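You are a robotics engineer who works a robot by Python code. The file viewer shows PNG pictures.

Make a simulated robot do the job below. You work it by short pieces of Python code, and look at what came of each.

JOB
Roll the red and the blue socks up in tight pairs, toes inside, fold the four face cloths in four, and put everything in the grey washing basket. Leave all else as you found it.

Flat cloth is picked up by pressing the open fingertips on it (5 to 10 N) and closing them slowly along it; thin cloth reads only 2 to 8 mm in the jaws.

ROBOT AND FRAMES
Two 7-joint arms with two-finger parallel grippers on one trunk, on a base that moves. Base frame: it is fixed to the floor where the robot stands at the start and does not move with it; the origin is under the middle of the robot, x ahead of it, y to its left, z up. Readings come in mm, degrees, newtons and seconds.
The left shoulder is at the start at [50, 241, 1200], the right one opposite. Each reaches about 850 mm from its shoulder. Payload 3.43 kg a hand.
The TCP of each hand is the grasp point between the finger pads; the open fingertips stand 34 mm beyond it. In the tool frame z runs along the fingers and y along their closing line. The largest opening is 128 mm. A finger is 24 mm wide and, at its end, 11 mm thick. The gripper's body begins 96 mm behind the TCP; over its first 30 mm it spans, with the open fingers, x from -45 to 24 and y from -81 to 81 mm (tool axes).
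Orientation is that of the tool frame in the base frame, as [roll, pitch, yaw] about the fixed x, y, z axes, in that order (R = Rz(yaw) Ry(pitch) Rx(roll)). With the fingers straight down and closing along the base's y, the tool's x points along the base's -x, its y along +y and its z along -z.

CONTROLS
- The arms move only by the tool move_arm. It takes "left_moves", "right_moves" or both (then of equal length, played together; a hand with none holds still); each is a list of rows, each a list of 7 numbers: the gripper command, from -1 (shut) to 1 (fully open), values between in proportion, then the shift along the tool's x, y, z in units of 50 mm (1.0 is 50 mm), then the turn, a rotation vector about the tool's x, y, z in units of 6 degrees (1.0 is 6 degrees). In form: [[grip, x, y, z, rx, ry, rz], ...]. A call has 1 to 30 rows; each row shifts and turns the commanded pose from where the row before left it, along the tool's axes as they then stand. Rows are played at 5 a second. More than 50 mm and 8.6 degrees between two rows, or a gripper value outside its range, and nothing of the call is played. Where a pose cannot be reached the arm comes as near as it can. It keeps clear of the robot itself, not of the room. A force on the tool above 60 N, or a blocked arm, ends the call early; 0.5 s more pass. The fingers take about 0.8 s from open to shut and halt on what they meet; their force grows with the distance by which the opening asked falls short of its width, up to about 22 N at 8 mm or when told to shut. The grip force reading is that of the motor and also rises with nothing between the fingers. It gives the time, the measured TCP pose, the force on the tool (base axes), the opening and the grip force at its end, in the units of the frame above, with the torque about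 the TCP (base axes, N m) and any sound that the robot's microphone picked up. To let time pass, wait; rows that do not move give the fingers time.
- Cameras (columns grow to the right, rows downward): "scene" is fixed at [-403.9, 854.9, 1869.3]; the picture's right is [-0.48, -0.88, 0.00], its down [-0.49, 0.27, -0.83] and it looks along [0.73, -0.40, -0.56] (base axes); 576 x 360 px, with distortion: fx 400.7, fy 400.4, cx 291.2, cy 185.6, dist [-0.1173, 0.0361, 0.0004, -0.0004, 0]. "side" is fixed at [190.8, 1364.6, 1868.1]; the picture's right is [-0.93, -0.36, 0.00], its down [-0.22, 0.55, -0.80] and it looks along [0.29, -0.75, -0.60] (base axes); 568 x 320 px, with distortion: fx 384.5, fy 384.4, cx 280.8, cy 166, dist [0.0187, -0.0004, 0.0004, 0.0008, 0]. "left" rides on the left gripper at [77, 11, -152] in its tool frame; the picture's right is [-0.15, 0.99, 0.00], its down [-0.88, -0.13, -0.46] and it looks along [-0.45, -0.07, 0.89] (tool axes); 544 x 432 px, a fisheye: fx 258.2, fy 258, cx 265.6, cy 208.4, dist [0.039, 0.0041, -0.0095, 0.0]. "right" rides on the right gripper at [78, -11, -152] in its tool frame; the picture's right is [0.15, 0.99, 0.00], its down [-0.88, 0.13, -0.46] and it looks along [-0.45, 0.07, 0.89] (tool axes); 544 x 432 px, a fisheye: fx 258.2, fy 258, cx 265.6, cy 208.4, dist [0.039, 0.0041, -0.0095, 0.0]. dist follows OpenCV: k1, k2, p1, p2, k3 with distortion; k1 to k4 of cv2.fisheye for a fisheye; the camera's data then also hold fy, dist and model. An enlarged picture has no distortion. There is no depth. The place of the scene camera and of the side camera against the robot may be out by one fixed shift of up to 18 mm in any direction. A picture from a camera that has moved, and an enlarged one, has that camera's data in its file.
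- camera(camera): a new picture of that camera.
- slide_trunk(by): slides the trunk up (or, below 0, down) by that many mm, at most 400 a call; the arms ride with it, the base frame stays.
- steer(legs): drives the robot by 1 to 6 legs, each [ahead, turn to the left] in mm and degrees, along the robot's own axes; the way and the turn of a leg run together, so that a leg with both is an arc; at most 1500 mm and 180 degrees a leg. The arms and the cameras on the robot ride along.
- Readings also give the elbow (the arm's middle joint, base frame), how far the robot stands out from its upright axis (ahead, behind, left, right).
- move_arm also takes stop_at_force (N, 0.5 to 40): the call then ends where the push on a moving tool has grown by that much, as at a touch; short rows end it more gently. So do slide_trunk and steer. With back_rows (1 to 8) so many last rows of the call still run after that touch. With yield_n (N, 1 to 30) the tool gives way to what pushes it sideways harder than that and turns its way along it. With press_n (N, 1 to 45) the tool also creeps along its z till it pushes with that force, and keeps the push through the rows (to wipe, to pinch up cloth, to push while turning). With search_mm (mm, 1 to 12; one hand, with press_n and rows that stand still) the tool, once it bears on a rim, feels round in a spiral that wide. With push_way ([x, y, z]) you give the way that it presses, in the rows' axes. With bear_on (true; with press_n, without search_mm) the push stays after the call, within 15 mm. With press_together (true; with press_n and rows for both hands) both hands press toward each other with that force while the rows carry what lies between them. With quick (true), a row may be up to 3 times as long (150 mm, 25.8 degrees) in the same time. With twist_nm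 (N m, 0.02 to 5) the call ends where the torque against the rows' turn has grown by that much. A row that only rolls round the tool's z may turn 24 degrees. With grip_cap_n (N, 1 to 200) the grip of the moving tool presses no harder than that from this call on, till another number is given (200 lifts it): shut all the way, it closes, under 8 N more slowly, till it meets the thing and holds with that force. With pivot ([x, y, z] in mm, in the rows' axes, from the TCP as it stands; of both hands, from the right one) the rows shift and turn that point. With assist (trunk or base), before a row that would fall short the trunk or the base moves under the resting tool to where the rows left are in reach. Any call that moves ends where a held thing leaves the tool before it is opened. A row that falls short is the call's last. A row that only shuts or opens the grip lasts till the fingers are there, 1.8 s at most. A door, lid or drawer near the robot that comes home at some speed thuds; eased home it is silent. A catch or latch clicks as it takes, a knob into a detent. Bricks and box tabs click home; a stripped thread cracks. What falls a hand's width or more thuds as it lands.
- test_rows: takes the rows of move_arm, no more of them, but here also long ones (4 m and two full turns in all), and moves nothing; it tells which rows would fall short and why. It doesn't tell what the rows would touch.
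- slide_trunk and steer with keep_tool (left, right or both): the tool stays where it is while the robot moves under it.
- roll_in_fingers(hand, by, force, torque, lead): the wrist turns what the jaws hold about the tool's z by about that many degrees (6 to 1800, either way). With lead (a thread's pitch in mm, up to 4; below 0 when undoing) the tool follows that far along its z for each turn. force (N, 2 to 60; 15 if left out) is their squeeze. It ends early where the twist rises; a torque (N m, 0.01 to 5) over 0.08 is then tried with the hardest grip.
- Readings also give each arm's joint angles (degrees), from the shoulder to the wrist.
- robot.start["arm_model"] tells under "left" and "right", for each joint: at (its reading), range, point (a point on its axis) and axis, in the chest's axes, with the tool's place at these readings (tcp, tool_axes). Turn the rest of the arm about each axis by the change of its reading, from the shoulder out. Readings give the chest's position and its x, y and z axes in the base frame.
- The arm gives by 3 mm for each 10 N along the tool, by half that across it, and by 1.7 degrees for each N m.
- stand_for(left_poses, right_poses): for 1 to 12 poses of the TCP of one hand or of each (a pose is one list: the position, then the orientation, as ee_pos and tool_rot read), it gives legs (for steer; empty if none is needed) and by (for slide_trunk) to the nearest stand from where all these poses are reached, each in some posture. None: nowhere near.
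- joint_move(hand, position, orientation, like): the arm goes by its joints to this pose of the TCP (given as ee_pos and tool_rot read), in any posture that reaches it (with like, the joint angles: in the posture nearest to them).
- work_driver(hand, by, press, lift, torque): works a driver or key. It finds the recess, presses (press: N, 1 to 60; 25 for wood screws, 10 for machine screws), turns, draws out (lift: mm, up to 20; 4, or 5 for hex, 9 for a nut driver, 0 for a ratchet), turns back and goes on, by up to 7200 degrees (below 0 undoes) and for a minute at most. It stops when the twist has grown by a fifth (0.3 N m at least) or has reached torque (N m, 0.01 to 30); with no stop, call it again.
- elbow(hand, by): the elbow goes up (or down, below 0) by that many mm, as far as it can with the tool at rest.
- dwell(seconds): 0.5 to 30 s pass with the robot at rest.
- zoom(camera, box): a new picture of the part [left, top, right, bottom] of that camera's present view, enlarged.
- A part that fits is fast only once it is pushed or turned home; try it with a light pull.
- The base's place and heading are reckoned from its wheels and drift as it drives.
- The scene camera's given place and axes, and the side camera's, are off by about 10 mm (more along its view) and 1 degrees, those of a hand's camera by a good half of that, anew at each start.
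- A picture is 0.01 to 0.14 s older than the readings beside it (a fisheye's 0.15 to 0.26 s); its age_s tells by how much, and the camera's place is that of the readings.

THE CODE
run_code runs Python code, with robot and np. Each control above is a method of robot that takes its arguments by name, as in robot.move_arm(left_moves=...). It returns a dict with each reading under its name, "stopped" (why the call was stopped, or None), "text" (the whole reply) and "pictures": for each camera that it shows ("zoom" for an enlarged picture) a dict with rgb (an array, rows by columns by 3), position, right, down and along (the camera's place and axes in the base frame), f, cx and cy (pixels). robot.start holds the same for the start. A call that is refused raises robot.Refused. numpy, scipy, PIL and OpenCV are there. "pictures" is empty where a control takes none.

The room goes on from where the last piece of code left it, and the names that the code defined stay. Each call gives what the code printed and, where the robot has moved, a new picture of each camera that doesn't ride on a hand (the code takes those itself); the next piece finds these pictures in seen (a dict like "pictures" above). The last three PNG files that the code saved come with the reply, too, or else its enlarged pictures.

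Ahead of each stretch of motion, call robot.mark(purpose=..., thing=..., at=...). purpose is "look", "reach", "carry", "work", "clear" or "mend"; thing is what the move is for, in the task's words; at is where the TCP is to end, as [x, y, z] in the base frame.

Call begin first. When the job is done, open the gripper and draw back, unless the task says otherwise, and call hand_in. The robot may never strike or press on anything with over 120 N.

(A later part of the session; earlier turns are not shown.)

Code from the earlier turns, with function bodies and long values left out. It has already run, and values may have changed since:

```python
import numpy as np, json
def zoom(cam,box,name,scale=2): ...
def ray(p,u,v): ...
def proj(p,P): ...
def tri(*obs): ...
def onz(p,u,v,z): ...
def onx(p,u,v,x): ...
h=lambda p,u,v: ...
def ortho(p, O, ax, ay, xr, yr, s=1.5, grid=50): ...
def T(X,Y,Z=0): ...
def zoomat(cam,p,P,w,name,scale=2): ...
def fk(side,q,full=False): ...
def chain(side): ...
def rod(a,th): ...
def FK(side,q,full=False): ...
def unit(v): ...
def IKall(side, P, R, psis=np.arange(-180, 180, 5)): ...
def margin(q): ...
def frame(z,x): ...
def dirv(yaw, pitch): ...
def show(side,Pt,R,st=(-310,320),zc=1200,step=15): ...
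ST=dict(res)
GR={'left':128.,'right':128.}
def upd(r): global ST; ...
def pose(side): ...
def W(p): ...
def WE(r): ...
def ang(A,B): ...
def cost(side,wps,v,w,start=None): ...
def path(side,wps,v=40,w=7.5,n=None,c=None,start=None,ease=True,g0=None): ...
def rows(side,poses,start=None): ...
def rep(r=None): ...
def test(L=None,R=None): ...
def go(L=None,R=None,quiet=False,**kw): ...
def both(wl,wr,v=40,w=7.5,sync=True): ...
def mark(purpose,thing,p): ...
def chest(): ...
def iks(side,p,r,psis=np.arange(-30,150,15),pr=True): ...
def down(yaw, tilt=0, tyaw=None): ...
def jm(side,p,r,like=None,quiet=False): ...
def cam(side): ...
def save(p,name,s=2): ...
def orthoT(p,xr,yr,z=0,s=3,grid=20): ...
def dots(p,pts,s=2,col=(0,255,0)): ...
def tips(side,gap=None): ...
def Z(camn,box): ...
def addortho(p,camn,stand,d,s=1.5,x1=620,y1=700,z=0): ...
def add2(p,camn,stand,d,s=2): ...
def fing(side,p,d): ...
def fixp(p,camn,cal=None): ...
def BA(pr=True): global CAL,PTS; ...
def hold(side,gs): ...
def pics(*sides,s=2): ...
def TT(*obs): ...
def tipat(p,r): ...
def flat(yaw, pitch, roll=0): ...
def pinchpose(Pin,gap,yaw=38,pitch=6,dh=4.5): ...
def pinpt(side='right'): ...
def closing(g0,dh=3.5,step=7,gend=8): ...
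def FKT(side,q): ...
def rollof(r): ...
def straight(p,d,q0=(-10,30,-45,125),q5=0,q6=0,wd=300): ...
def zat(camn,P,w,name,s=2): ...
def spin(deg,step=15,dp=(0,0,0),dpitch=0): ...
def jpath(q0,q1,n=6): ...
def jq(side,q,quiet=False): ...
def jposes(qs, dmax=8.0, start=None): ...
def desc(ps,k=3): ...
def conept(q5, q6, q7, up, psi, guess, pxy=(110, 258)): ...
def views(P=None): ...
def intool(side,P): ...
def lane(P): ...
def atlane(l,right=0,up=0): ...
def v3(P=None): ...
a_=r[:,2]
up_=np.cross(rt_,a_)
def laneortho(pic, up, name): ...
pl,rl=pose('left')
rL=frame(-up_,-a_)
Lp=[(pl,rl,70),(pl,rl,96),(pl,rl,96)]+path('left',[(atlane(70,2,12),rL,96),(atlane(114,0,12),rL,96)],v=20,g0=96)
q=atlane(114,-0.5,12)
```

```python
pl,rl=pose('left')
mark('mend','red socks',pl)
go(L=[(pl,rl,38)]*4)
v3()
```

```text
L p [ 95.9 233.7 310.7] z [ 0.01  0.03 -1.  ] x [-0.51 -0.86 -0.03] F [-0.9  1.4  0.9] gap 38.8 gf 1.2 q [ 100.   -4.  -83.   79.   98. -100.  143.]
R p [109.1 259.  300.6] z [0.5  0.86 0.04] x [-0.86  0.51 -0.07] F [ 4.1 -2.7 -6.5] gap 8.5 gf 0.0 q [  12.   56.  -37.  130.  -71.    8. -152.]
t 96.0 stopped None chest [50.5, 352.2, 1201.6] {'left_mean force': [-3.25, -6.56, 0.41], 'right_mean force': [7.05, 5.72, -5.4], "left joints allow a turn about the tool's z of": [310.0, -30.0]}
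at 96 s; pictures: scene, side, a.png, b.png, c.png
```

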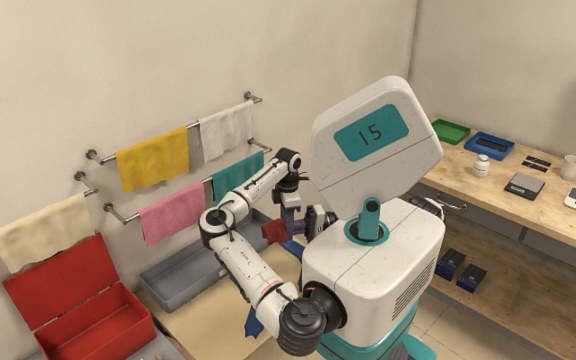

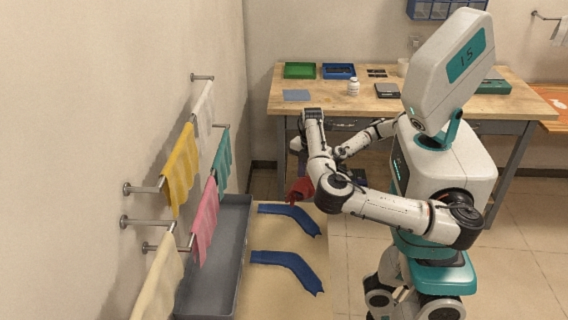

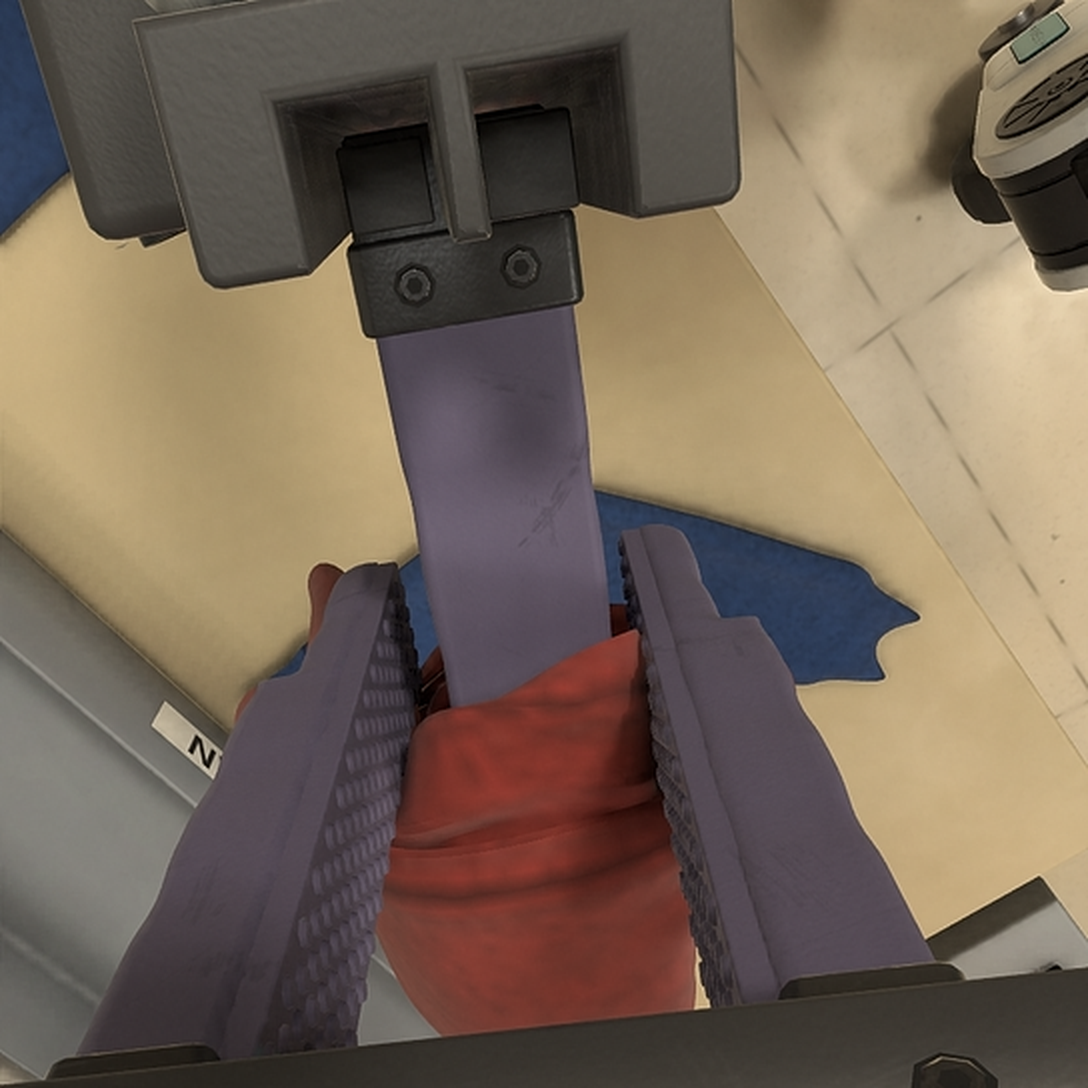

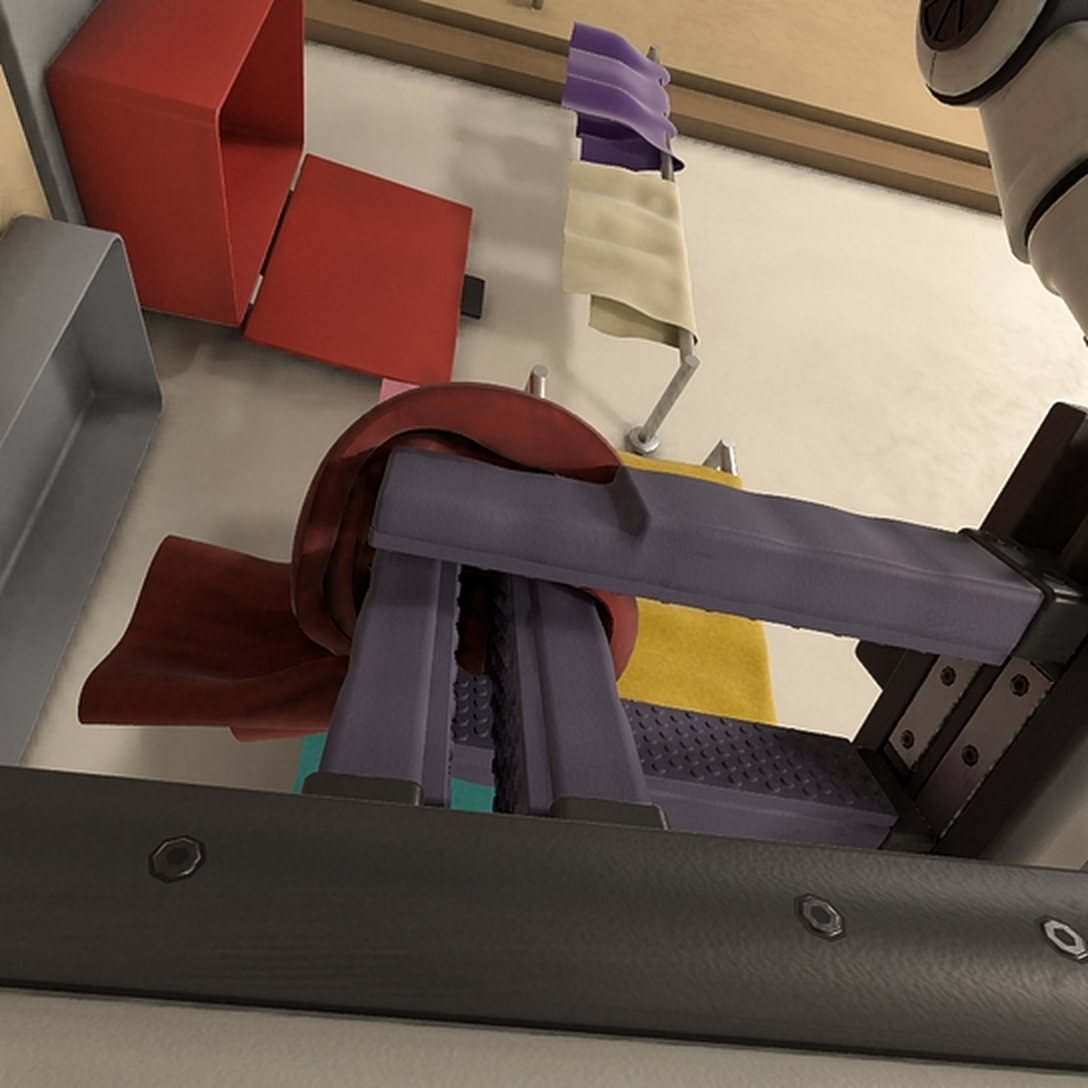

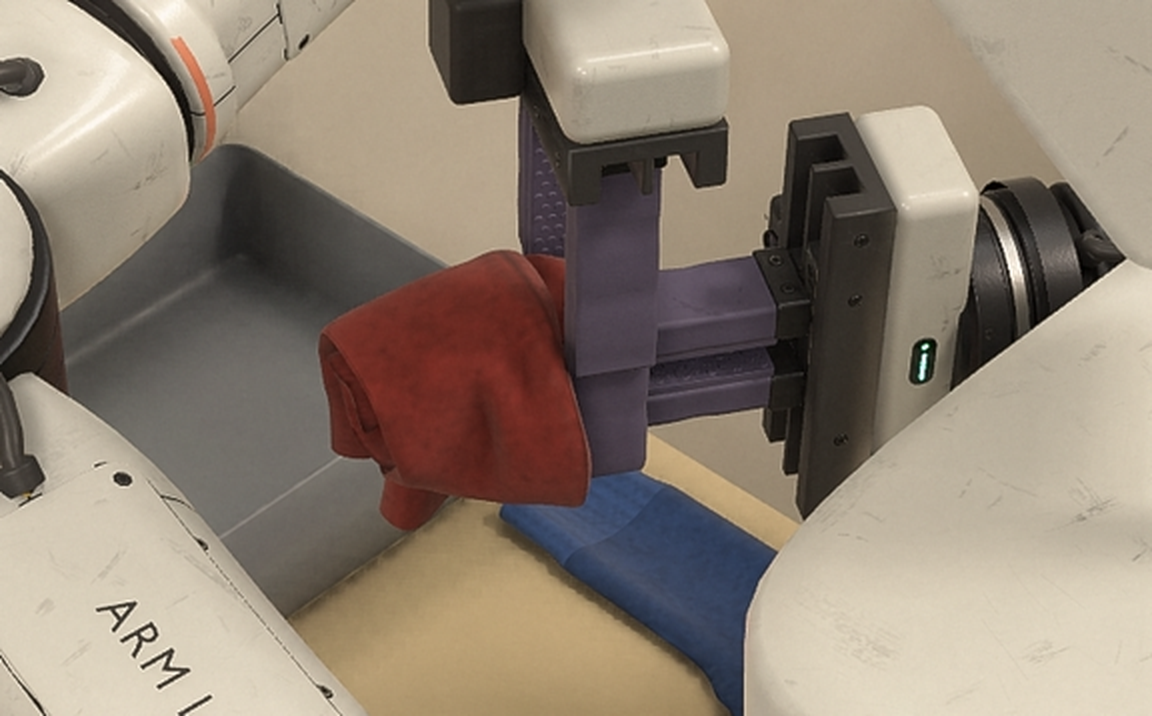

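```python
pl,rl=pose('left')
mark('work','red socks',pl+a_*16)
go(L=[(pl+a_*d,rl,38) for d in (4,8,12,16,16)],stop_at_force=10)
zat('side',atlane(0),70,'a.png'); save(Z('right',[130,60,430,360]),'b.png'); zat('scene',pose('left')[0]-[0,0,20],110,'c.png');
```

```text
L p [103.4 246.5 311.6] z [ 0.01  0.03 -1.  ] x [-0.51 -0.86 -0.03] F [-1.8 -2.1  0.7] gap 38.8 gf 1.6 q [ 100.   -2.  -83.   80.   98. -100.  142.]
R p [109.4 259.7 300.7] z [0.51 0.86 0.04] x [-0.86  0.51 -0.07] F [ 4.3 -1.2 -6.3] gap 8.5 gf 0.4 q [  13.   56.  -38.  130.  -71.    7. -151.]
t 97.5 stopped None chest [50.5, 352.2, 1201.6] {"left joints allow a turn about the tool's z of": [310.0, -30.0]}
at 98 s; pictures: scene, side, a.png, b.png, c.png
```

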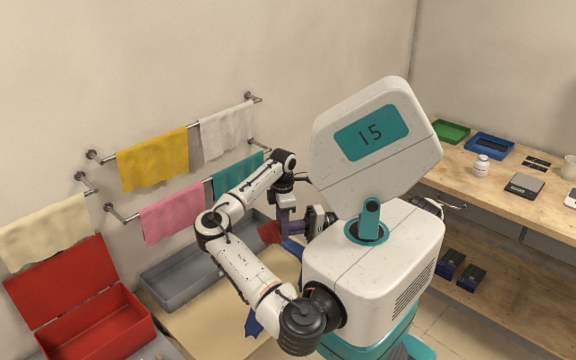

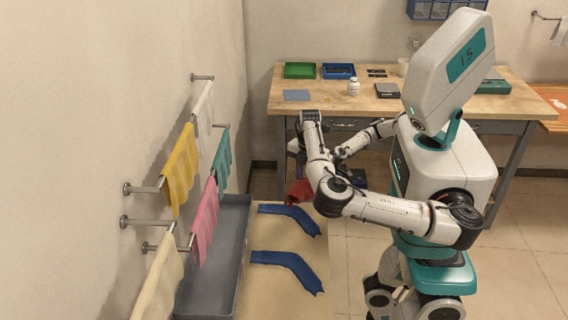

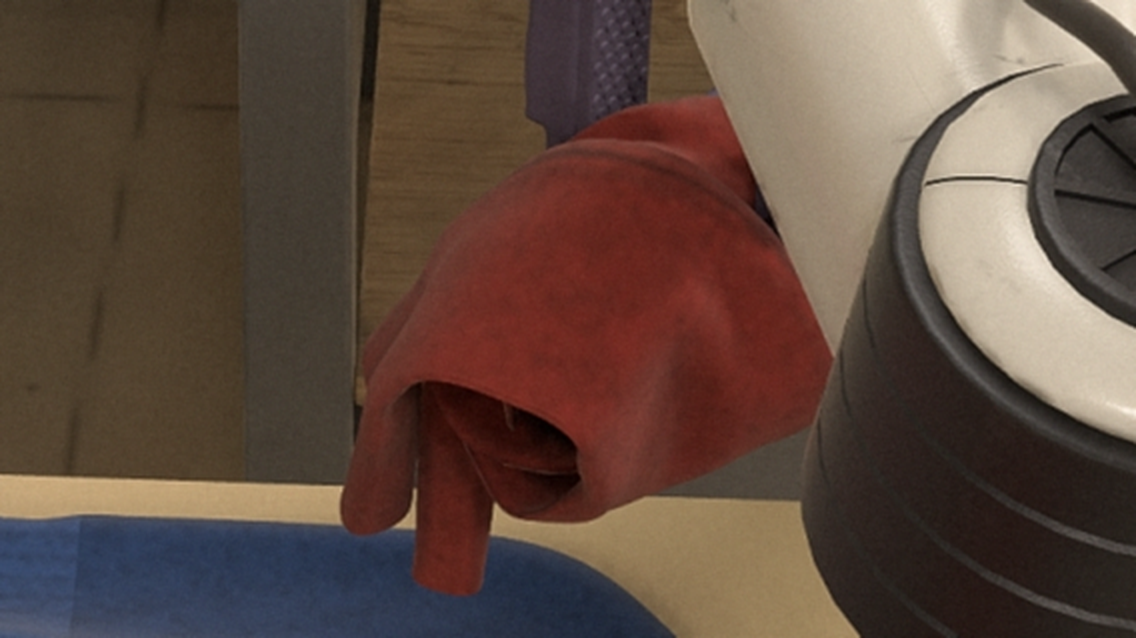

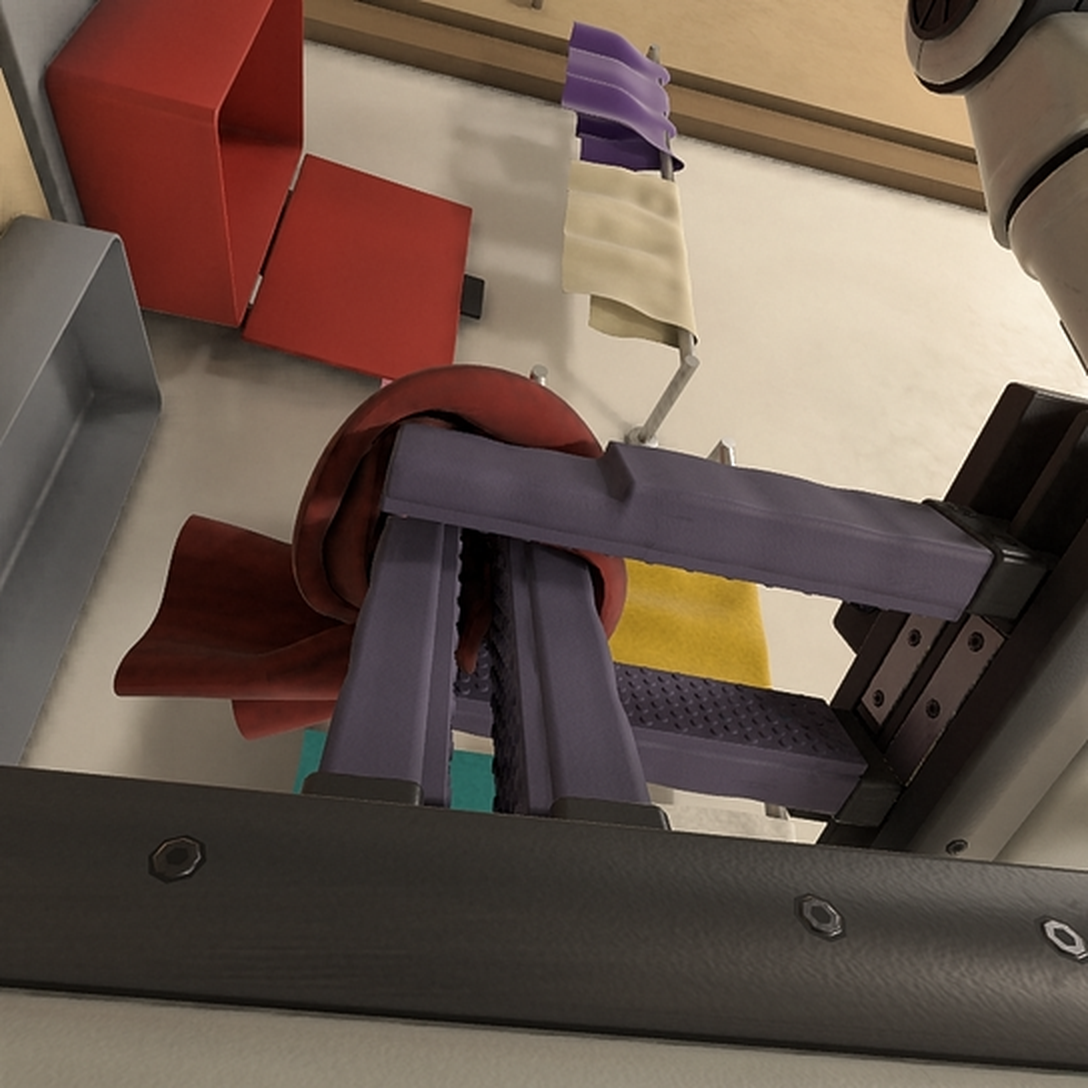

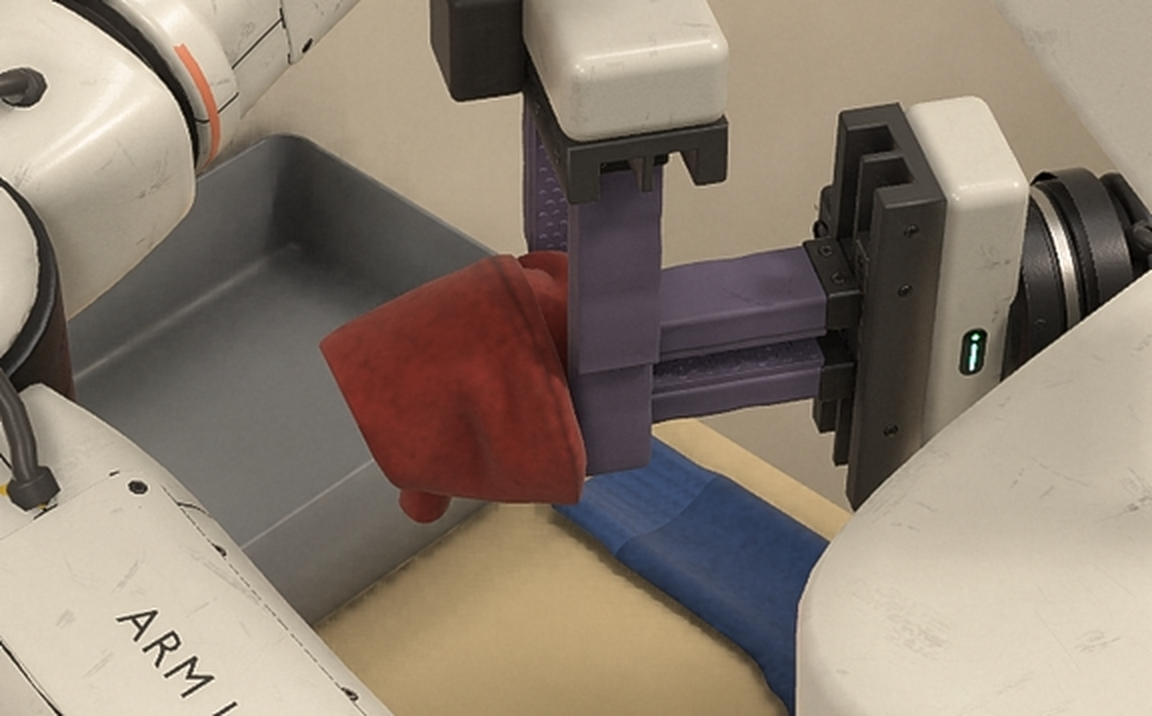

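```python
pl,rl=pose('left'); pr_,rr_=pose('right')
Lp=[(pl,rl,38),(pl,rl,38),(pl,rl,75),(pl,rl,110),(pl,rl,110),(pl,rl,110)]+path('left',[(atlane(20,6,10),rL,110),(atlane(-13,6,6),rL,110)],v=16,g0=110)
Rp_=[(pr_,rr_,0)]*len(Lp)
mark('reach','red socks',atlane(-13,6,6))
go(L=Lp,R=Rp_,grip_cap_n=8)
laneortho(fixp(Z('left',[150,0,400,290]),'left'),5,'a.png'); save(Z('right',[130,60,430,360]),'b.png'); zat('scene',pose('left')[0]-[0,0,20],110,'c.png');
```

```text
L p [138.2 297.7 308.7] z [ 0.02  0.04 -1.  ] x [-0.5  -0.87 -0.05] F [-0.4  1.3  0.2] gap 109.5 gf 0.0 q [  99.    6.  -84.   82.   97. -100.  136.]
R p [109.5 259.  300.8] z [0.51 0.86 0.04] x [-0.86  0.51 -0.07] F [ 3.1 -3.4 -5.5] gap 4.8 gf 7.7 q [  13.   56.  -37.  130.  -71.    8. -151.]
t 101.9 stopped None chest [50.4, 352.2, 1201.2] {"left joints allow a turn about the tool's z of": [300.0, -60.0], "right joints allow a turn about the tool's z of": [360.0, -30.0]}
at 103 s; pictures: scene, side, a.png, b.png, c.png
```

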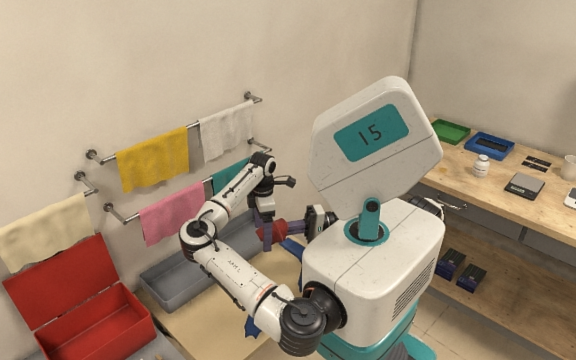

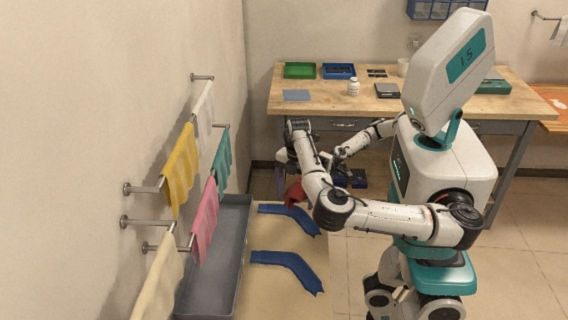

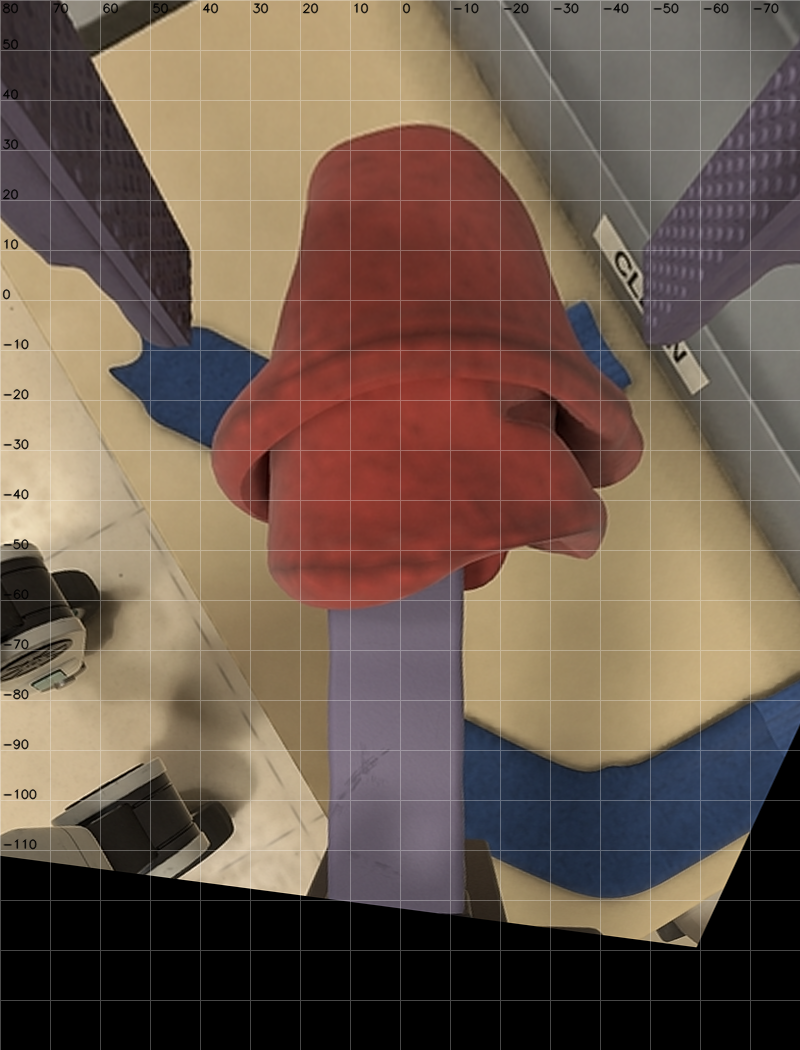

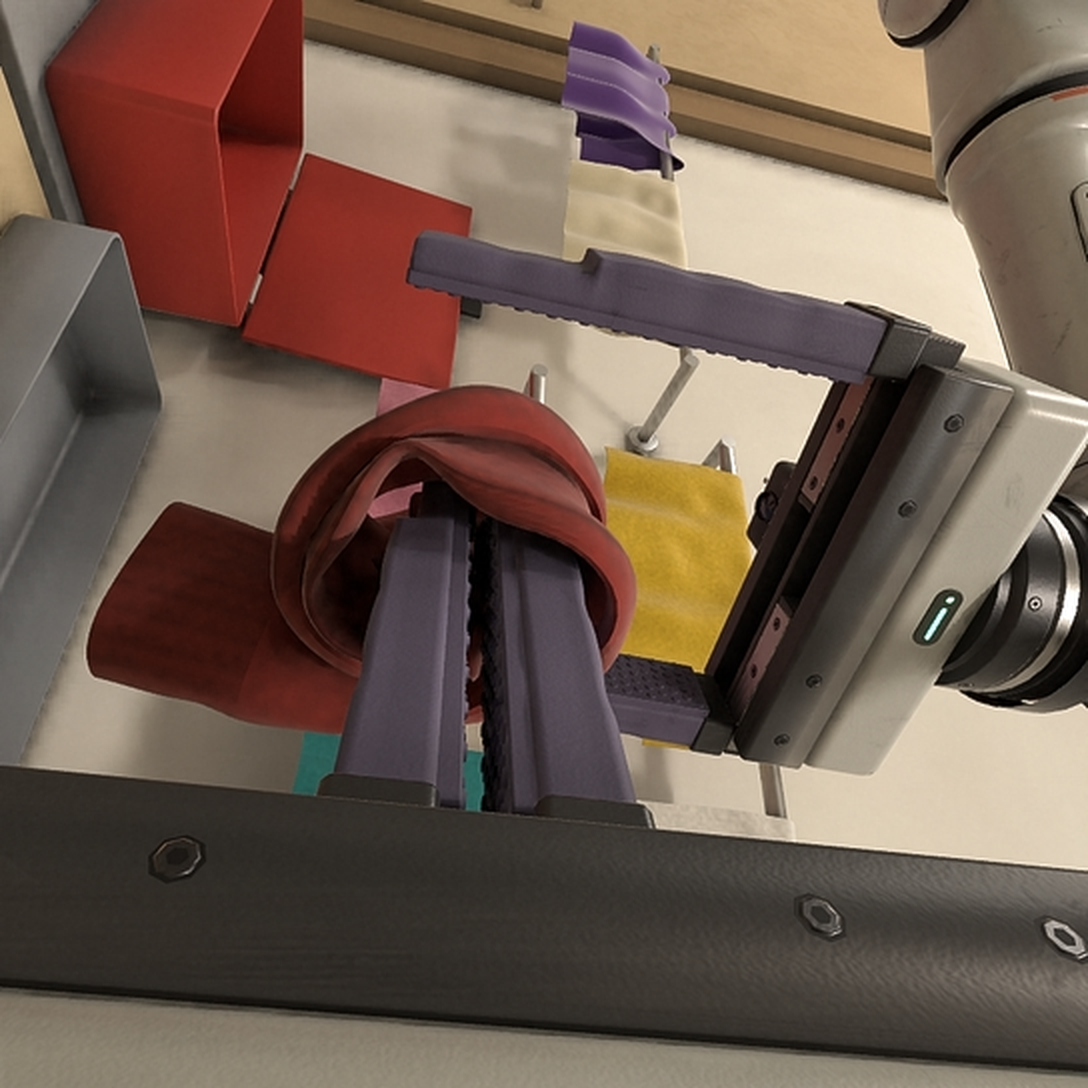

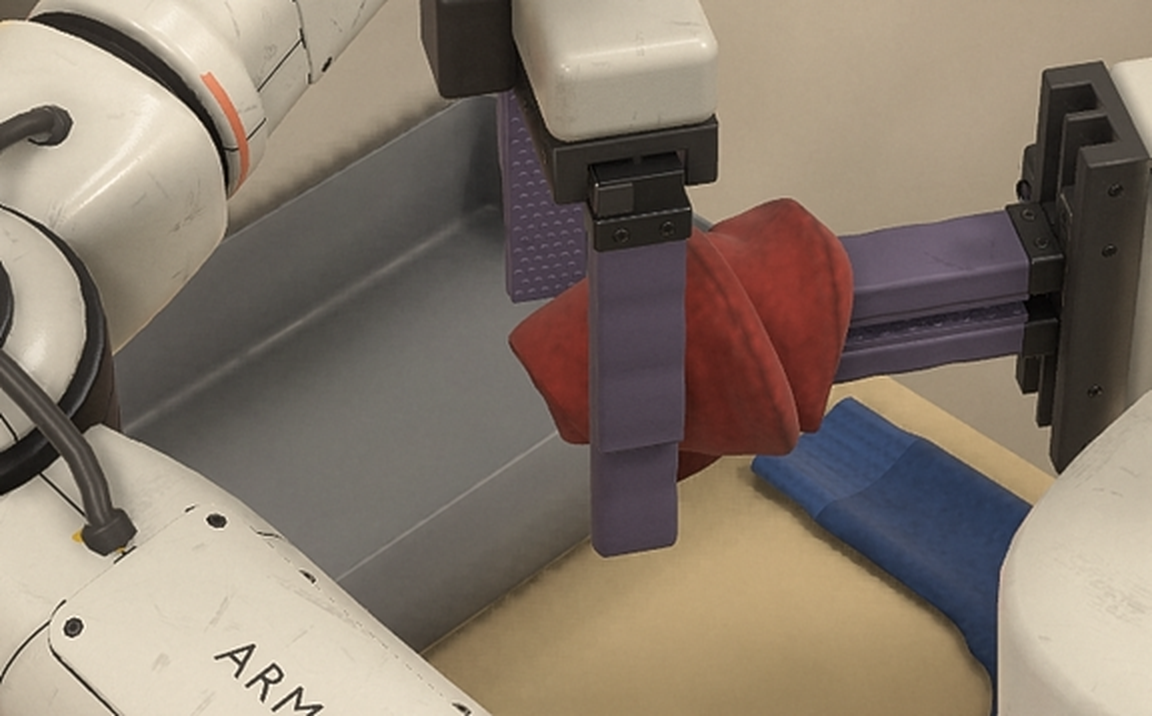

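```python
def laneframe(P,R):
    a=R[:,2]; rt=unit(np.cross(a,[0,0,1])); return a,rt,np.cross(rt,a)
def follow(ps,l,right,up,g):
    out=[]
    for P,R,_ in ps:
        a,rt,u=laneframe(P,R); out.append((P+a*(34-l)+rt*right+u*up,frame(-u,-a),g))
    return out
p,r=pose('right'); a_,rt_,up_=laneframe(p,r); rL=frame(-up_,-a_)
q0=ST['right_joint angles']; qs=[q0]
for q5,q7,up in ((-100,-163,1),(-130,-168,0),(-159,-169,0)): qs.append(conept(q5,5,q7,up,68,qs[-1],pxy=p[:2]))
ps=jposes(qs); desc(ps,2); test(R=ps)
gap=84; cen=29-gap/2
Lp=path('left',[(atlane(0,0,6),rL,100),(atlane(8,cen,6),rL,gap)],v=8)
test(L=Lp)
```

```text
[110. 259. 306.] yaw 59.0 up 2.0 roll 110.0
   [110. 259. 309.] yaw 59.0 up 1.0 roll 126.0
   [109. 259. 307.] yaw 58.0 up 1.0 roll 142.0
   [109. 259. 302.] yaw 58.0 up 0.0 roll 158.0
   [110. 259. 297.] yaw 57.0 up -0.0 roll 174.0
   [110. 259. 293.] yaw 56.0 up -0.0 roll -170.0
test 13 rows: every row is in reach
test 5 rows: every row is in reach
at 103 s; pictures: scene, side
```

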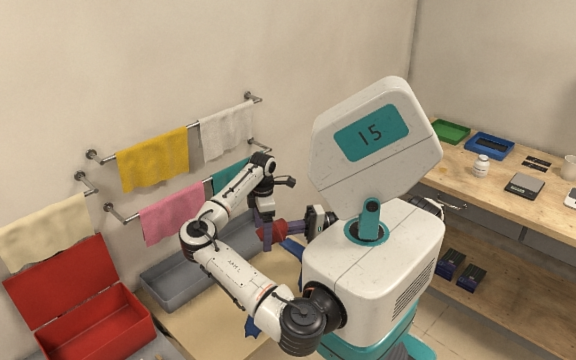

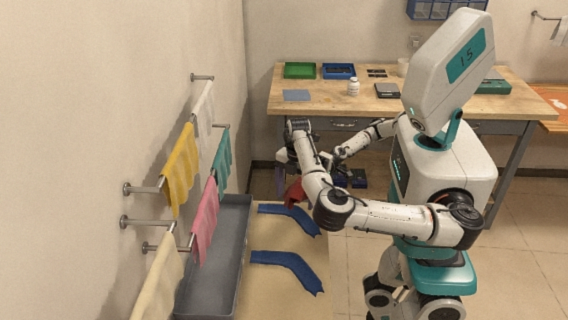

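```python
cen=26.5-gap/2
Lp=path('left',[(atlane(6,2,6),rL,100),(atlane(12,cen,6),rL,gap)],v=8)
mark('work','red socks',Lp[-1][0])
go(L=Lp,quiet=True)
Lp=follow(ps,12,cen,6,gap)
go(L=Lp,R=ps)
p,r=pose('right'); a_,rt_,up_=laneframe(p,r); rL=frame(-up_,-a_)
laneortho(fixp(Z('left',[150,0,400,290]),'left'),5,'a.png'); save(Z('right',[130,60,430,360]),'b.png'); zat('scene',pose('left')[0]-[0,0,20],110,'c.png');
```

```text
L p [110.1 286.7 297.8] z [ 0.   -0.01 -1.  ] x [-0.57 -0.82  0.  ] F [ 2.8 -0.7  2.6] gap 83.6 gf 0.9 q [ 98.   7. -83.  88.  98. -98. 137.]
R p [108.8 259.5 290.7] z [ 0.57  0.82 -0.  ] x [ 0.26 -0.18 -0.95] F [ 1.6 -1.2 -4.9] gap 4.4 gf 7.8 q [  15.   58.  -42.  133. -154.    5. -174.]
t 107.6 stopped None chest [50.6, 352.3, 1200.5] {"left joints allow a turn about the tool's z of": [300.0, -70.0], "right joints allow a turn about the tool's z of": [360.0, -10.0]}
at 108 s; pictures: scene, side, a.png, b.png, c.png
```

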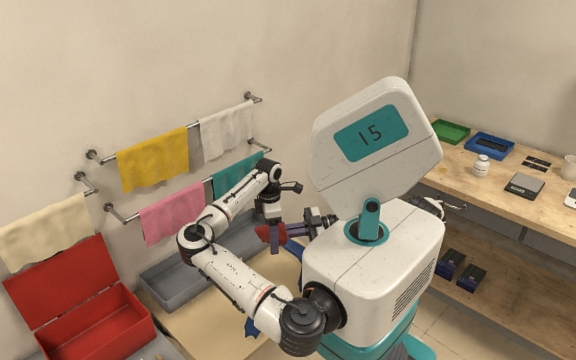

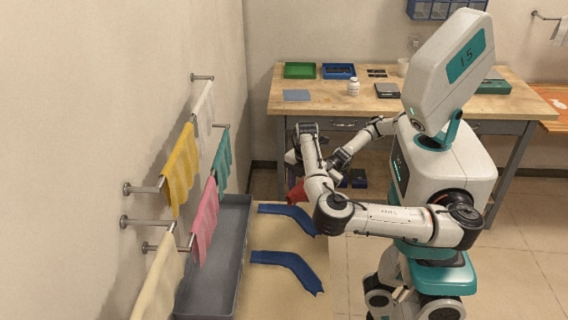

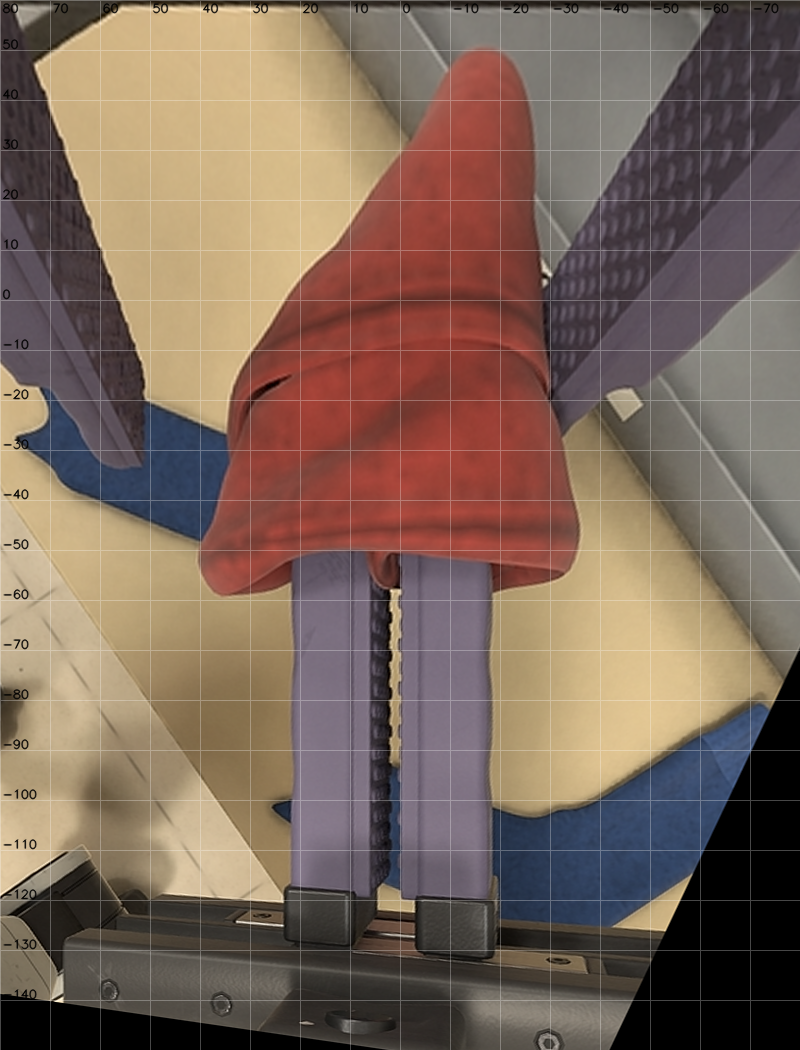

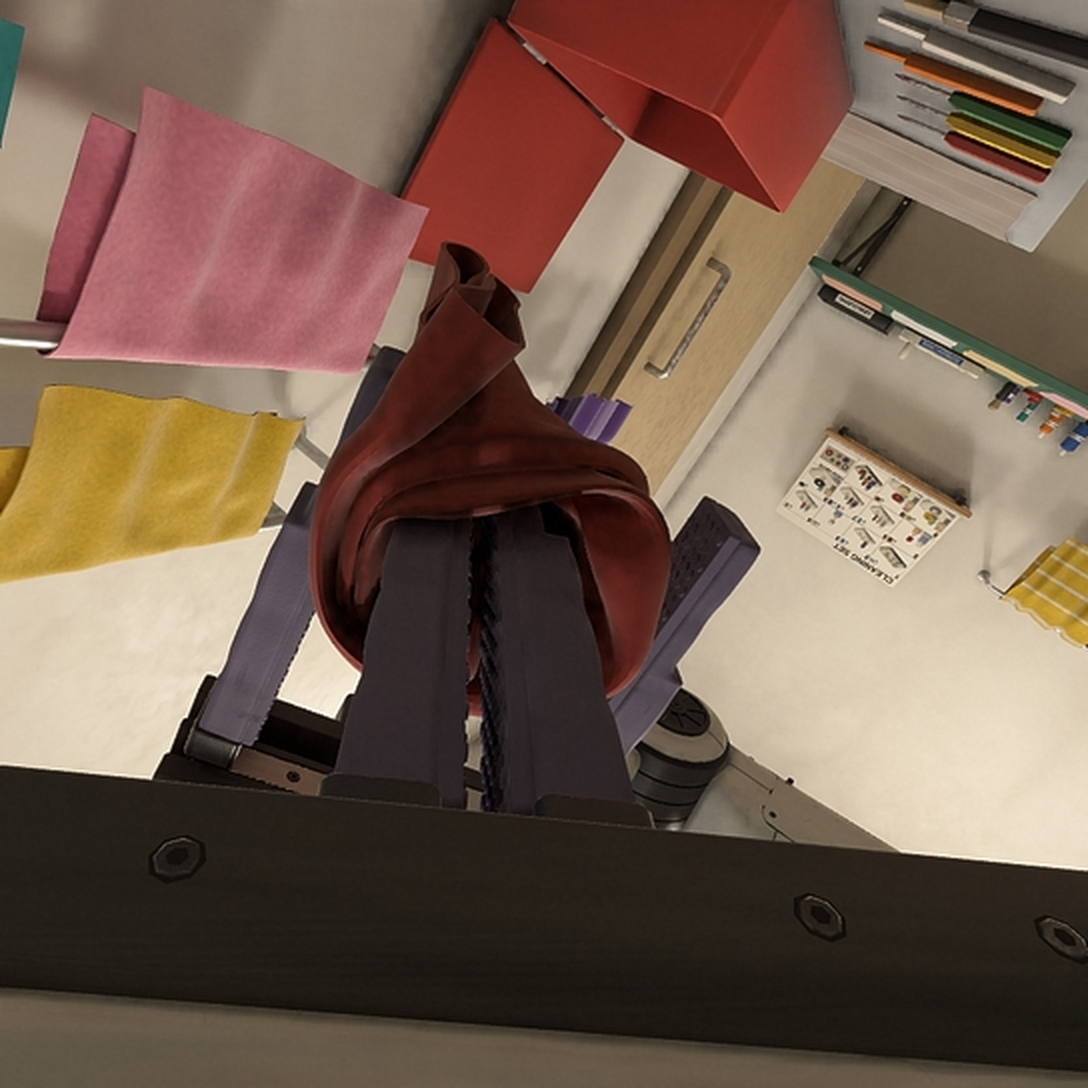

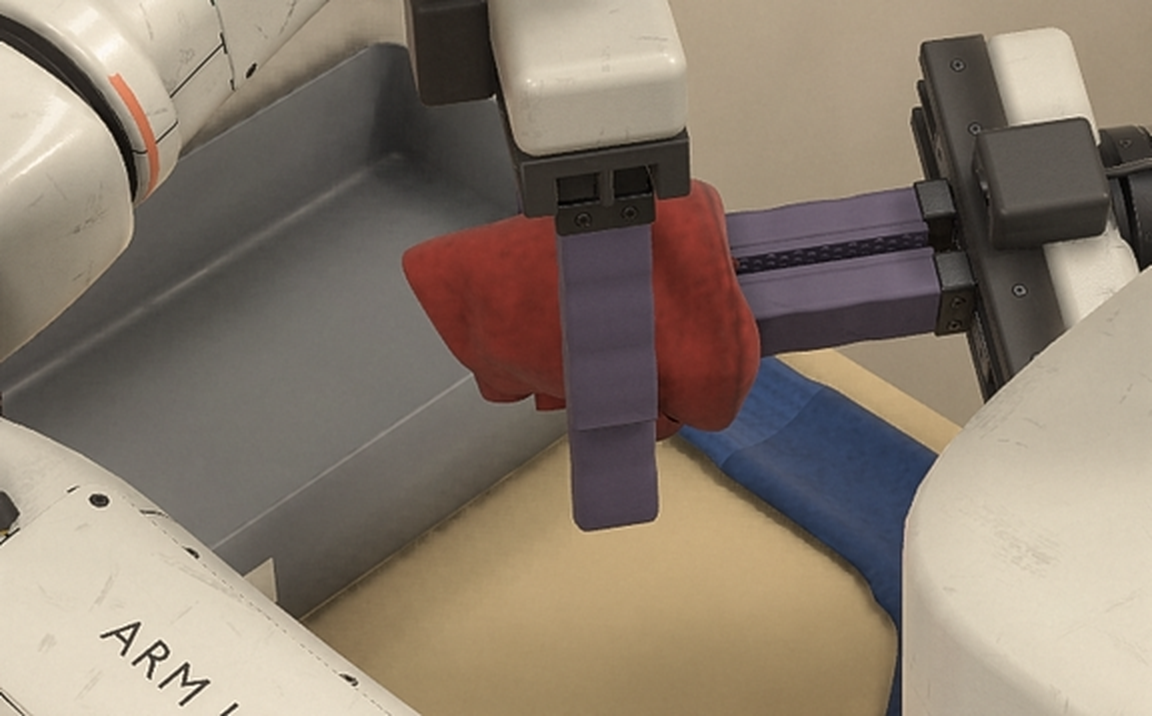

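```python
zat('side',atlane(0,0,-10),70,'a.png'); save(Z('right',[200,110,330,260]),'b.png'); save(Z('left',[190,90,350,260]),'c.png')
```

```text
at 108 s; pictures: a.png, b.png, c.png
```

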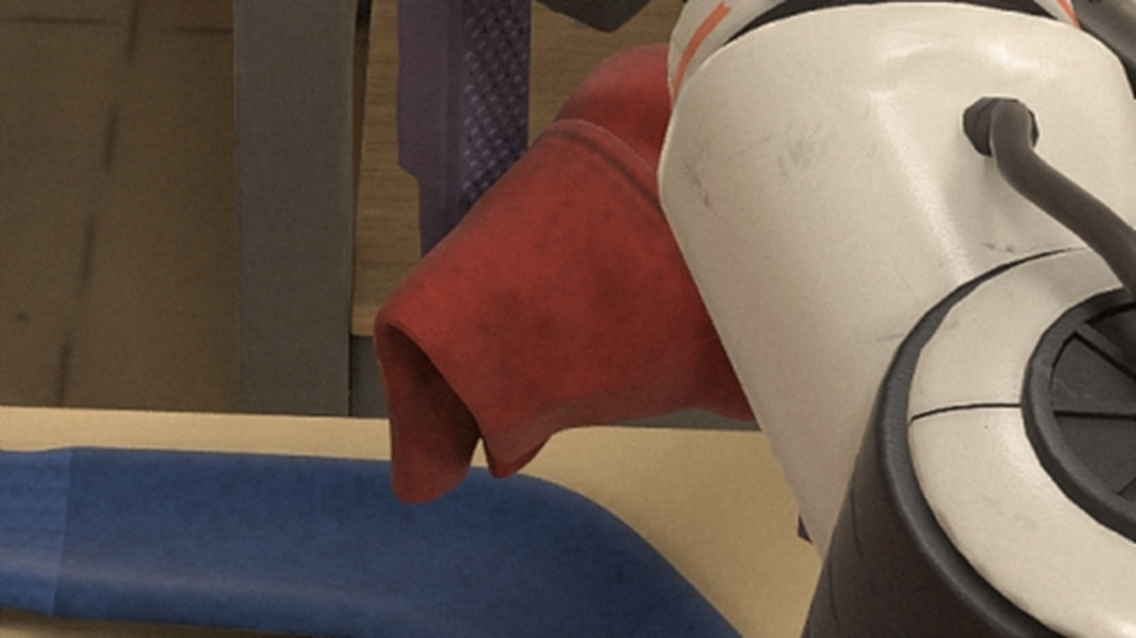

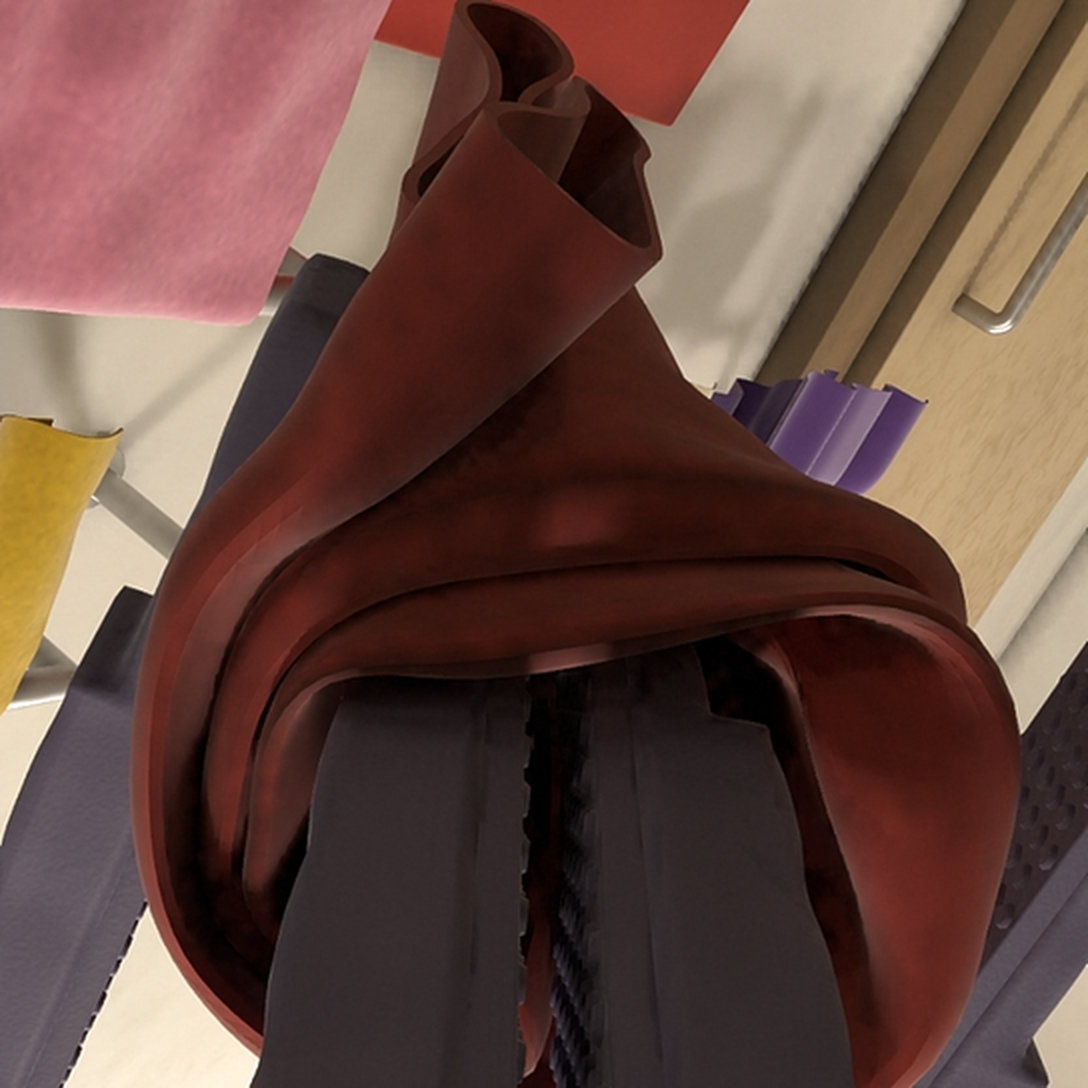

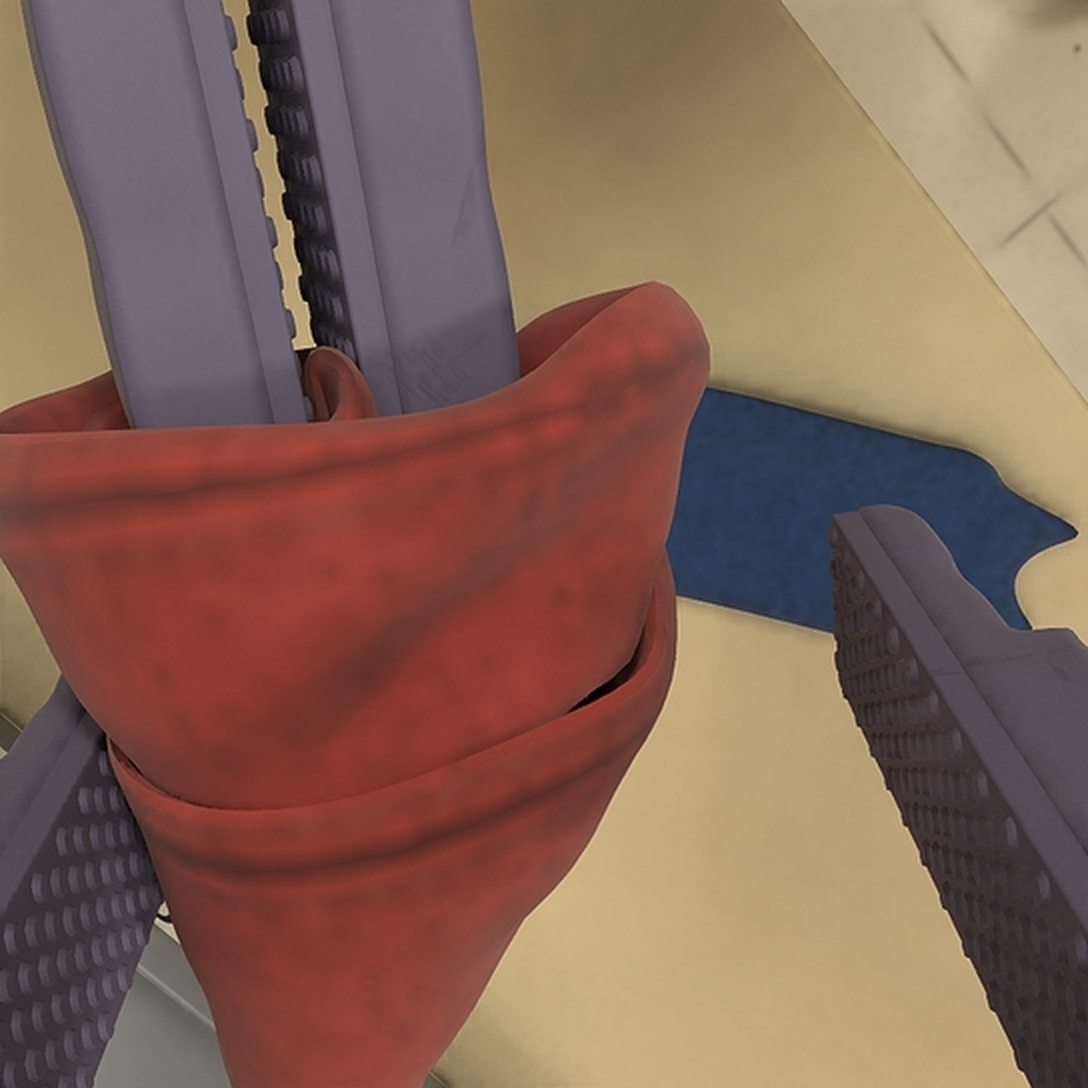

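```python
def windpath(keys,psi=62,b=5,pxy=(110,258),dmax=8.3):
    qs=[ST['right_joint angles']]
    for q5,q7,up in keys: qs.append(conept(q5,b,q7,up,psi,qs[-1],pxy=pxy))
    return jposes(qs,dmax)
def totalroll(ps):
    r=[rollof(pose('right')[1])]+[rollof(x[1]) for x in ps]; return np.degrees(np.unwrap(np.radians(r)))[-1]-r[0]
ps=windpath([(-110,-160,4),(-60,-135,8),(-10,-100,10),(30,-55,10),(55,0,8),(75,45,6)],psi=66)
print(len(ps),totalroll(ps)); desc(ps,5)
print(robot.test_rows(right_moves=rows('right',ps[1::2]))['text'])
```

```text
54 -453.6587512785785
   [115. 261. 326.] yaw 57.0 up 3.0 roll 157.0
   [115. 260. 351.] yaw 59.0 up 6.0 roll 115.0
   [112. 259. 367.] yaw 61.0 up 8.0 roll 73.0
   [110. 259. 363.] yaw 61.0 up 9.0 roll 30.0
   [110. 258. 353.] yaw 60.0 up 10.0 roll -13.0
   [110. 258. 343.] yaw 59.0 up 10.0 roll -56.0
   [110. 258. 331.] yaw 57.0 up 10.0 roll -99.0
   [110. 258. 317.] yaw 56.0 up 9.0 roll -141.0
   [110. 258. 303.] yaw 55.0 up 8.0 roll 176.0
   [110. 258. 290.] yaw 54.0 up 7.0 roll 133.0
right hand would fall short: row 25 (row 25: joint 7 at its end (1 is at the shoulder); short by 6.0 mm and 17.0 degrees; another posture of the arm reaches the last pose; with assist the robot looks for a place from which the rows are in reach)
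at 108 s; pictures: scene, side
```

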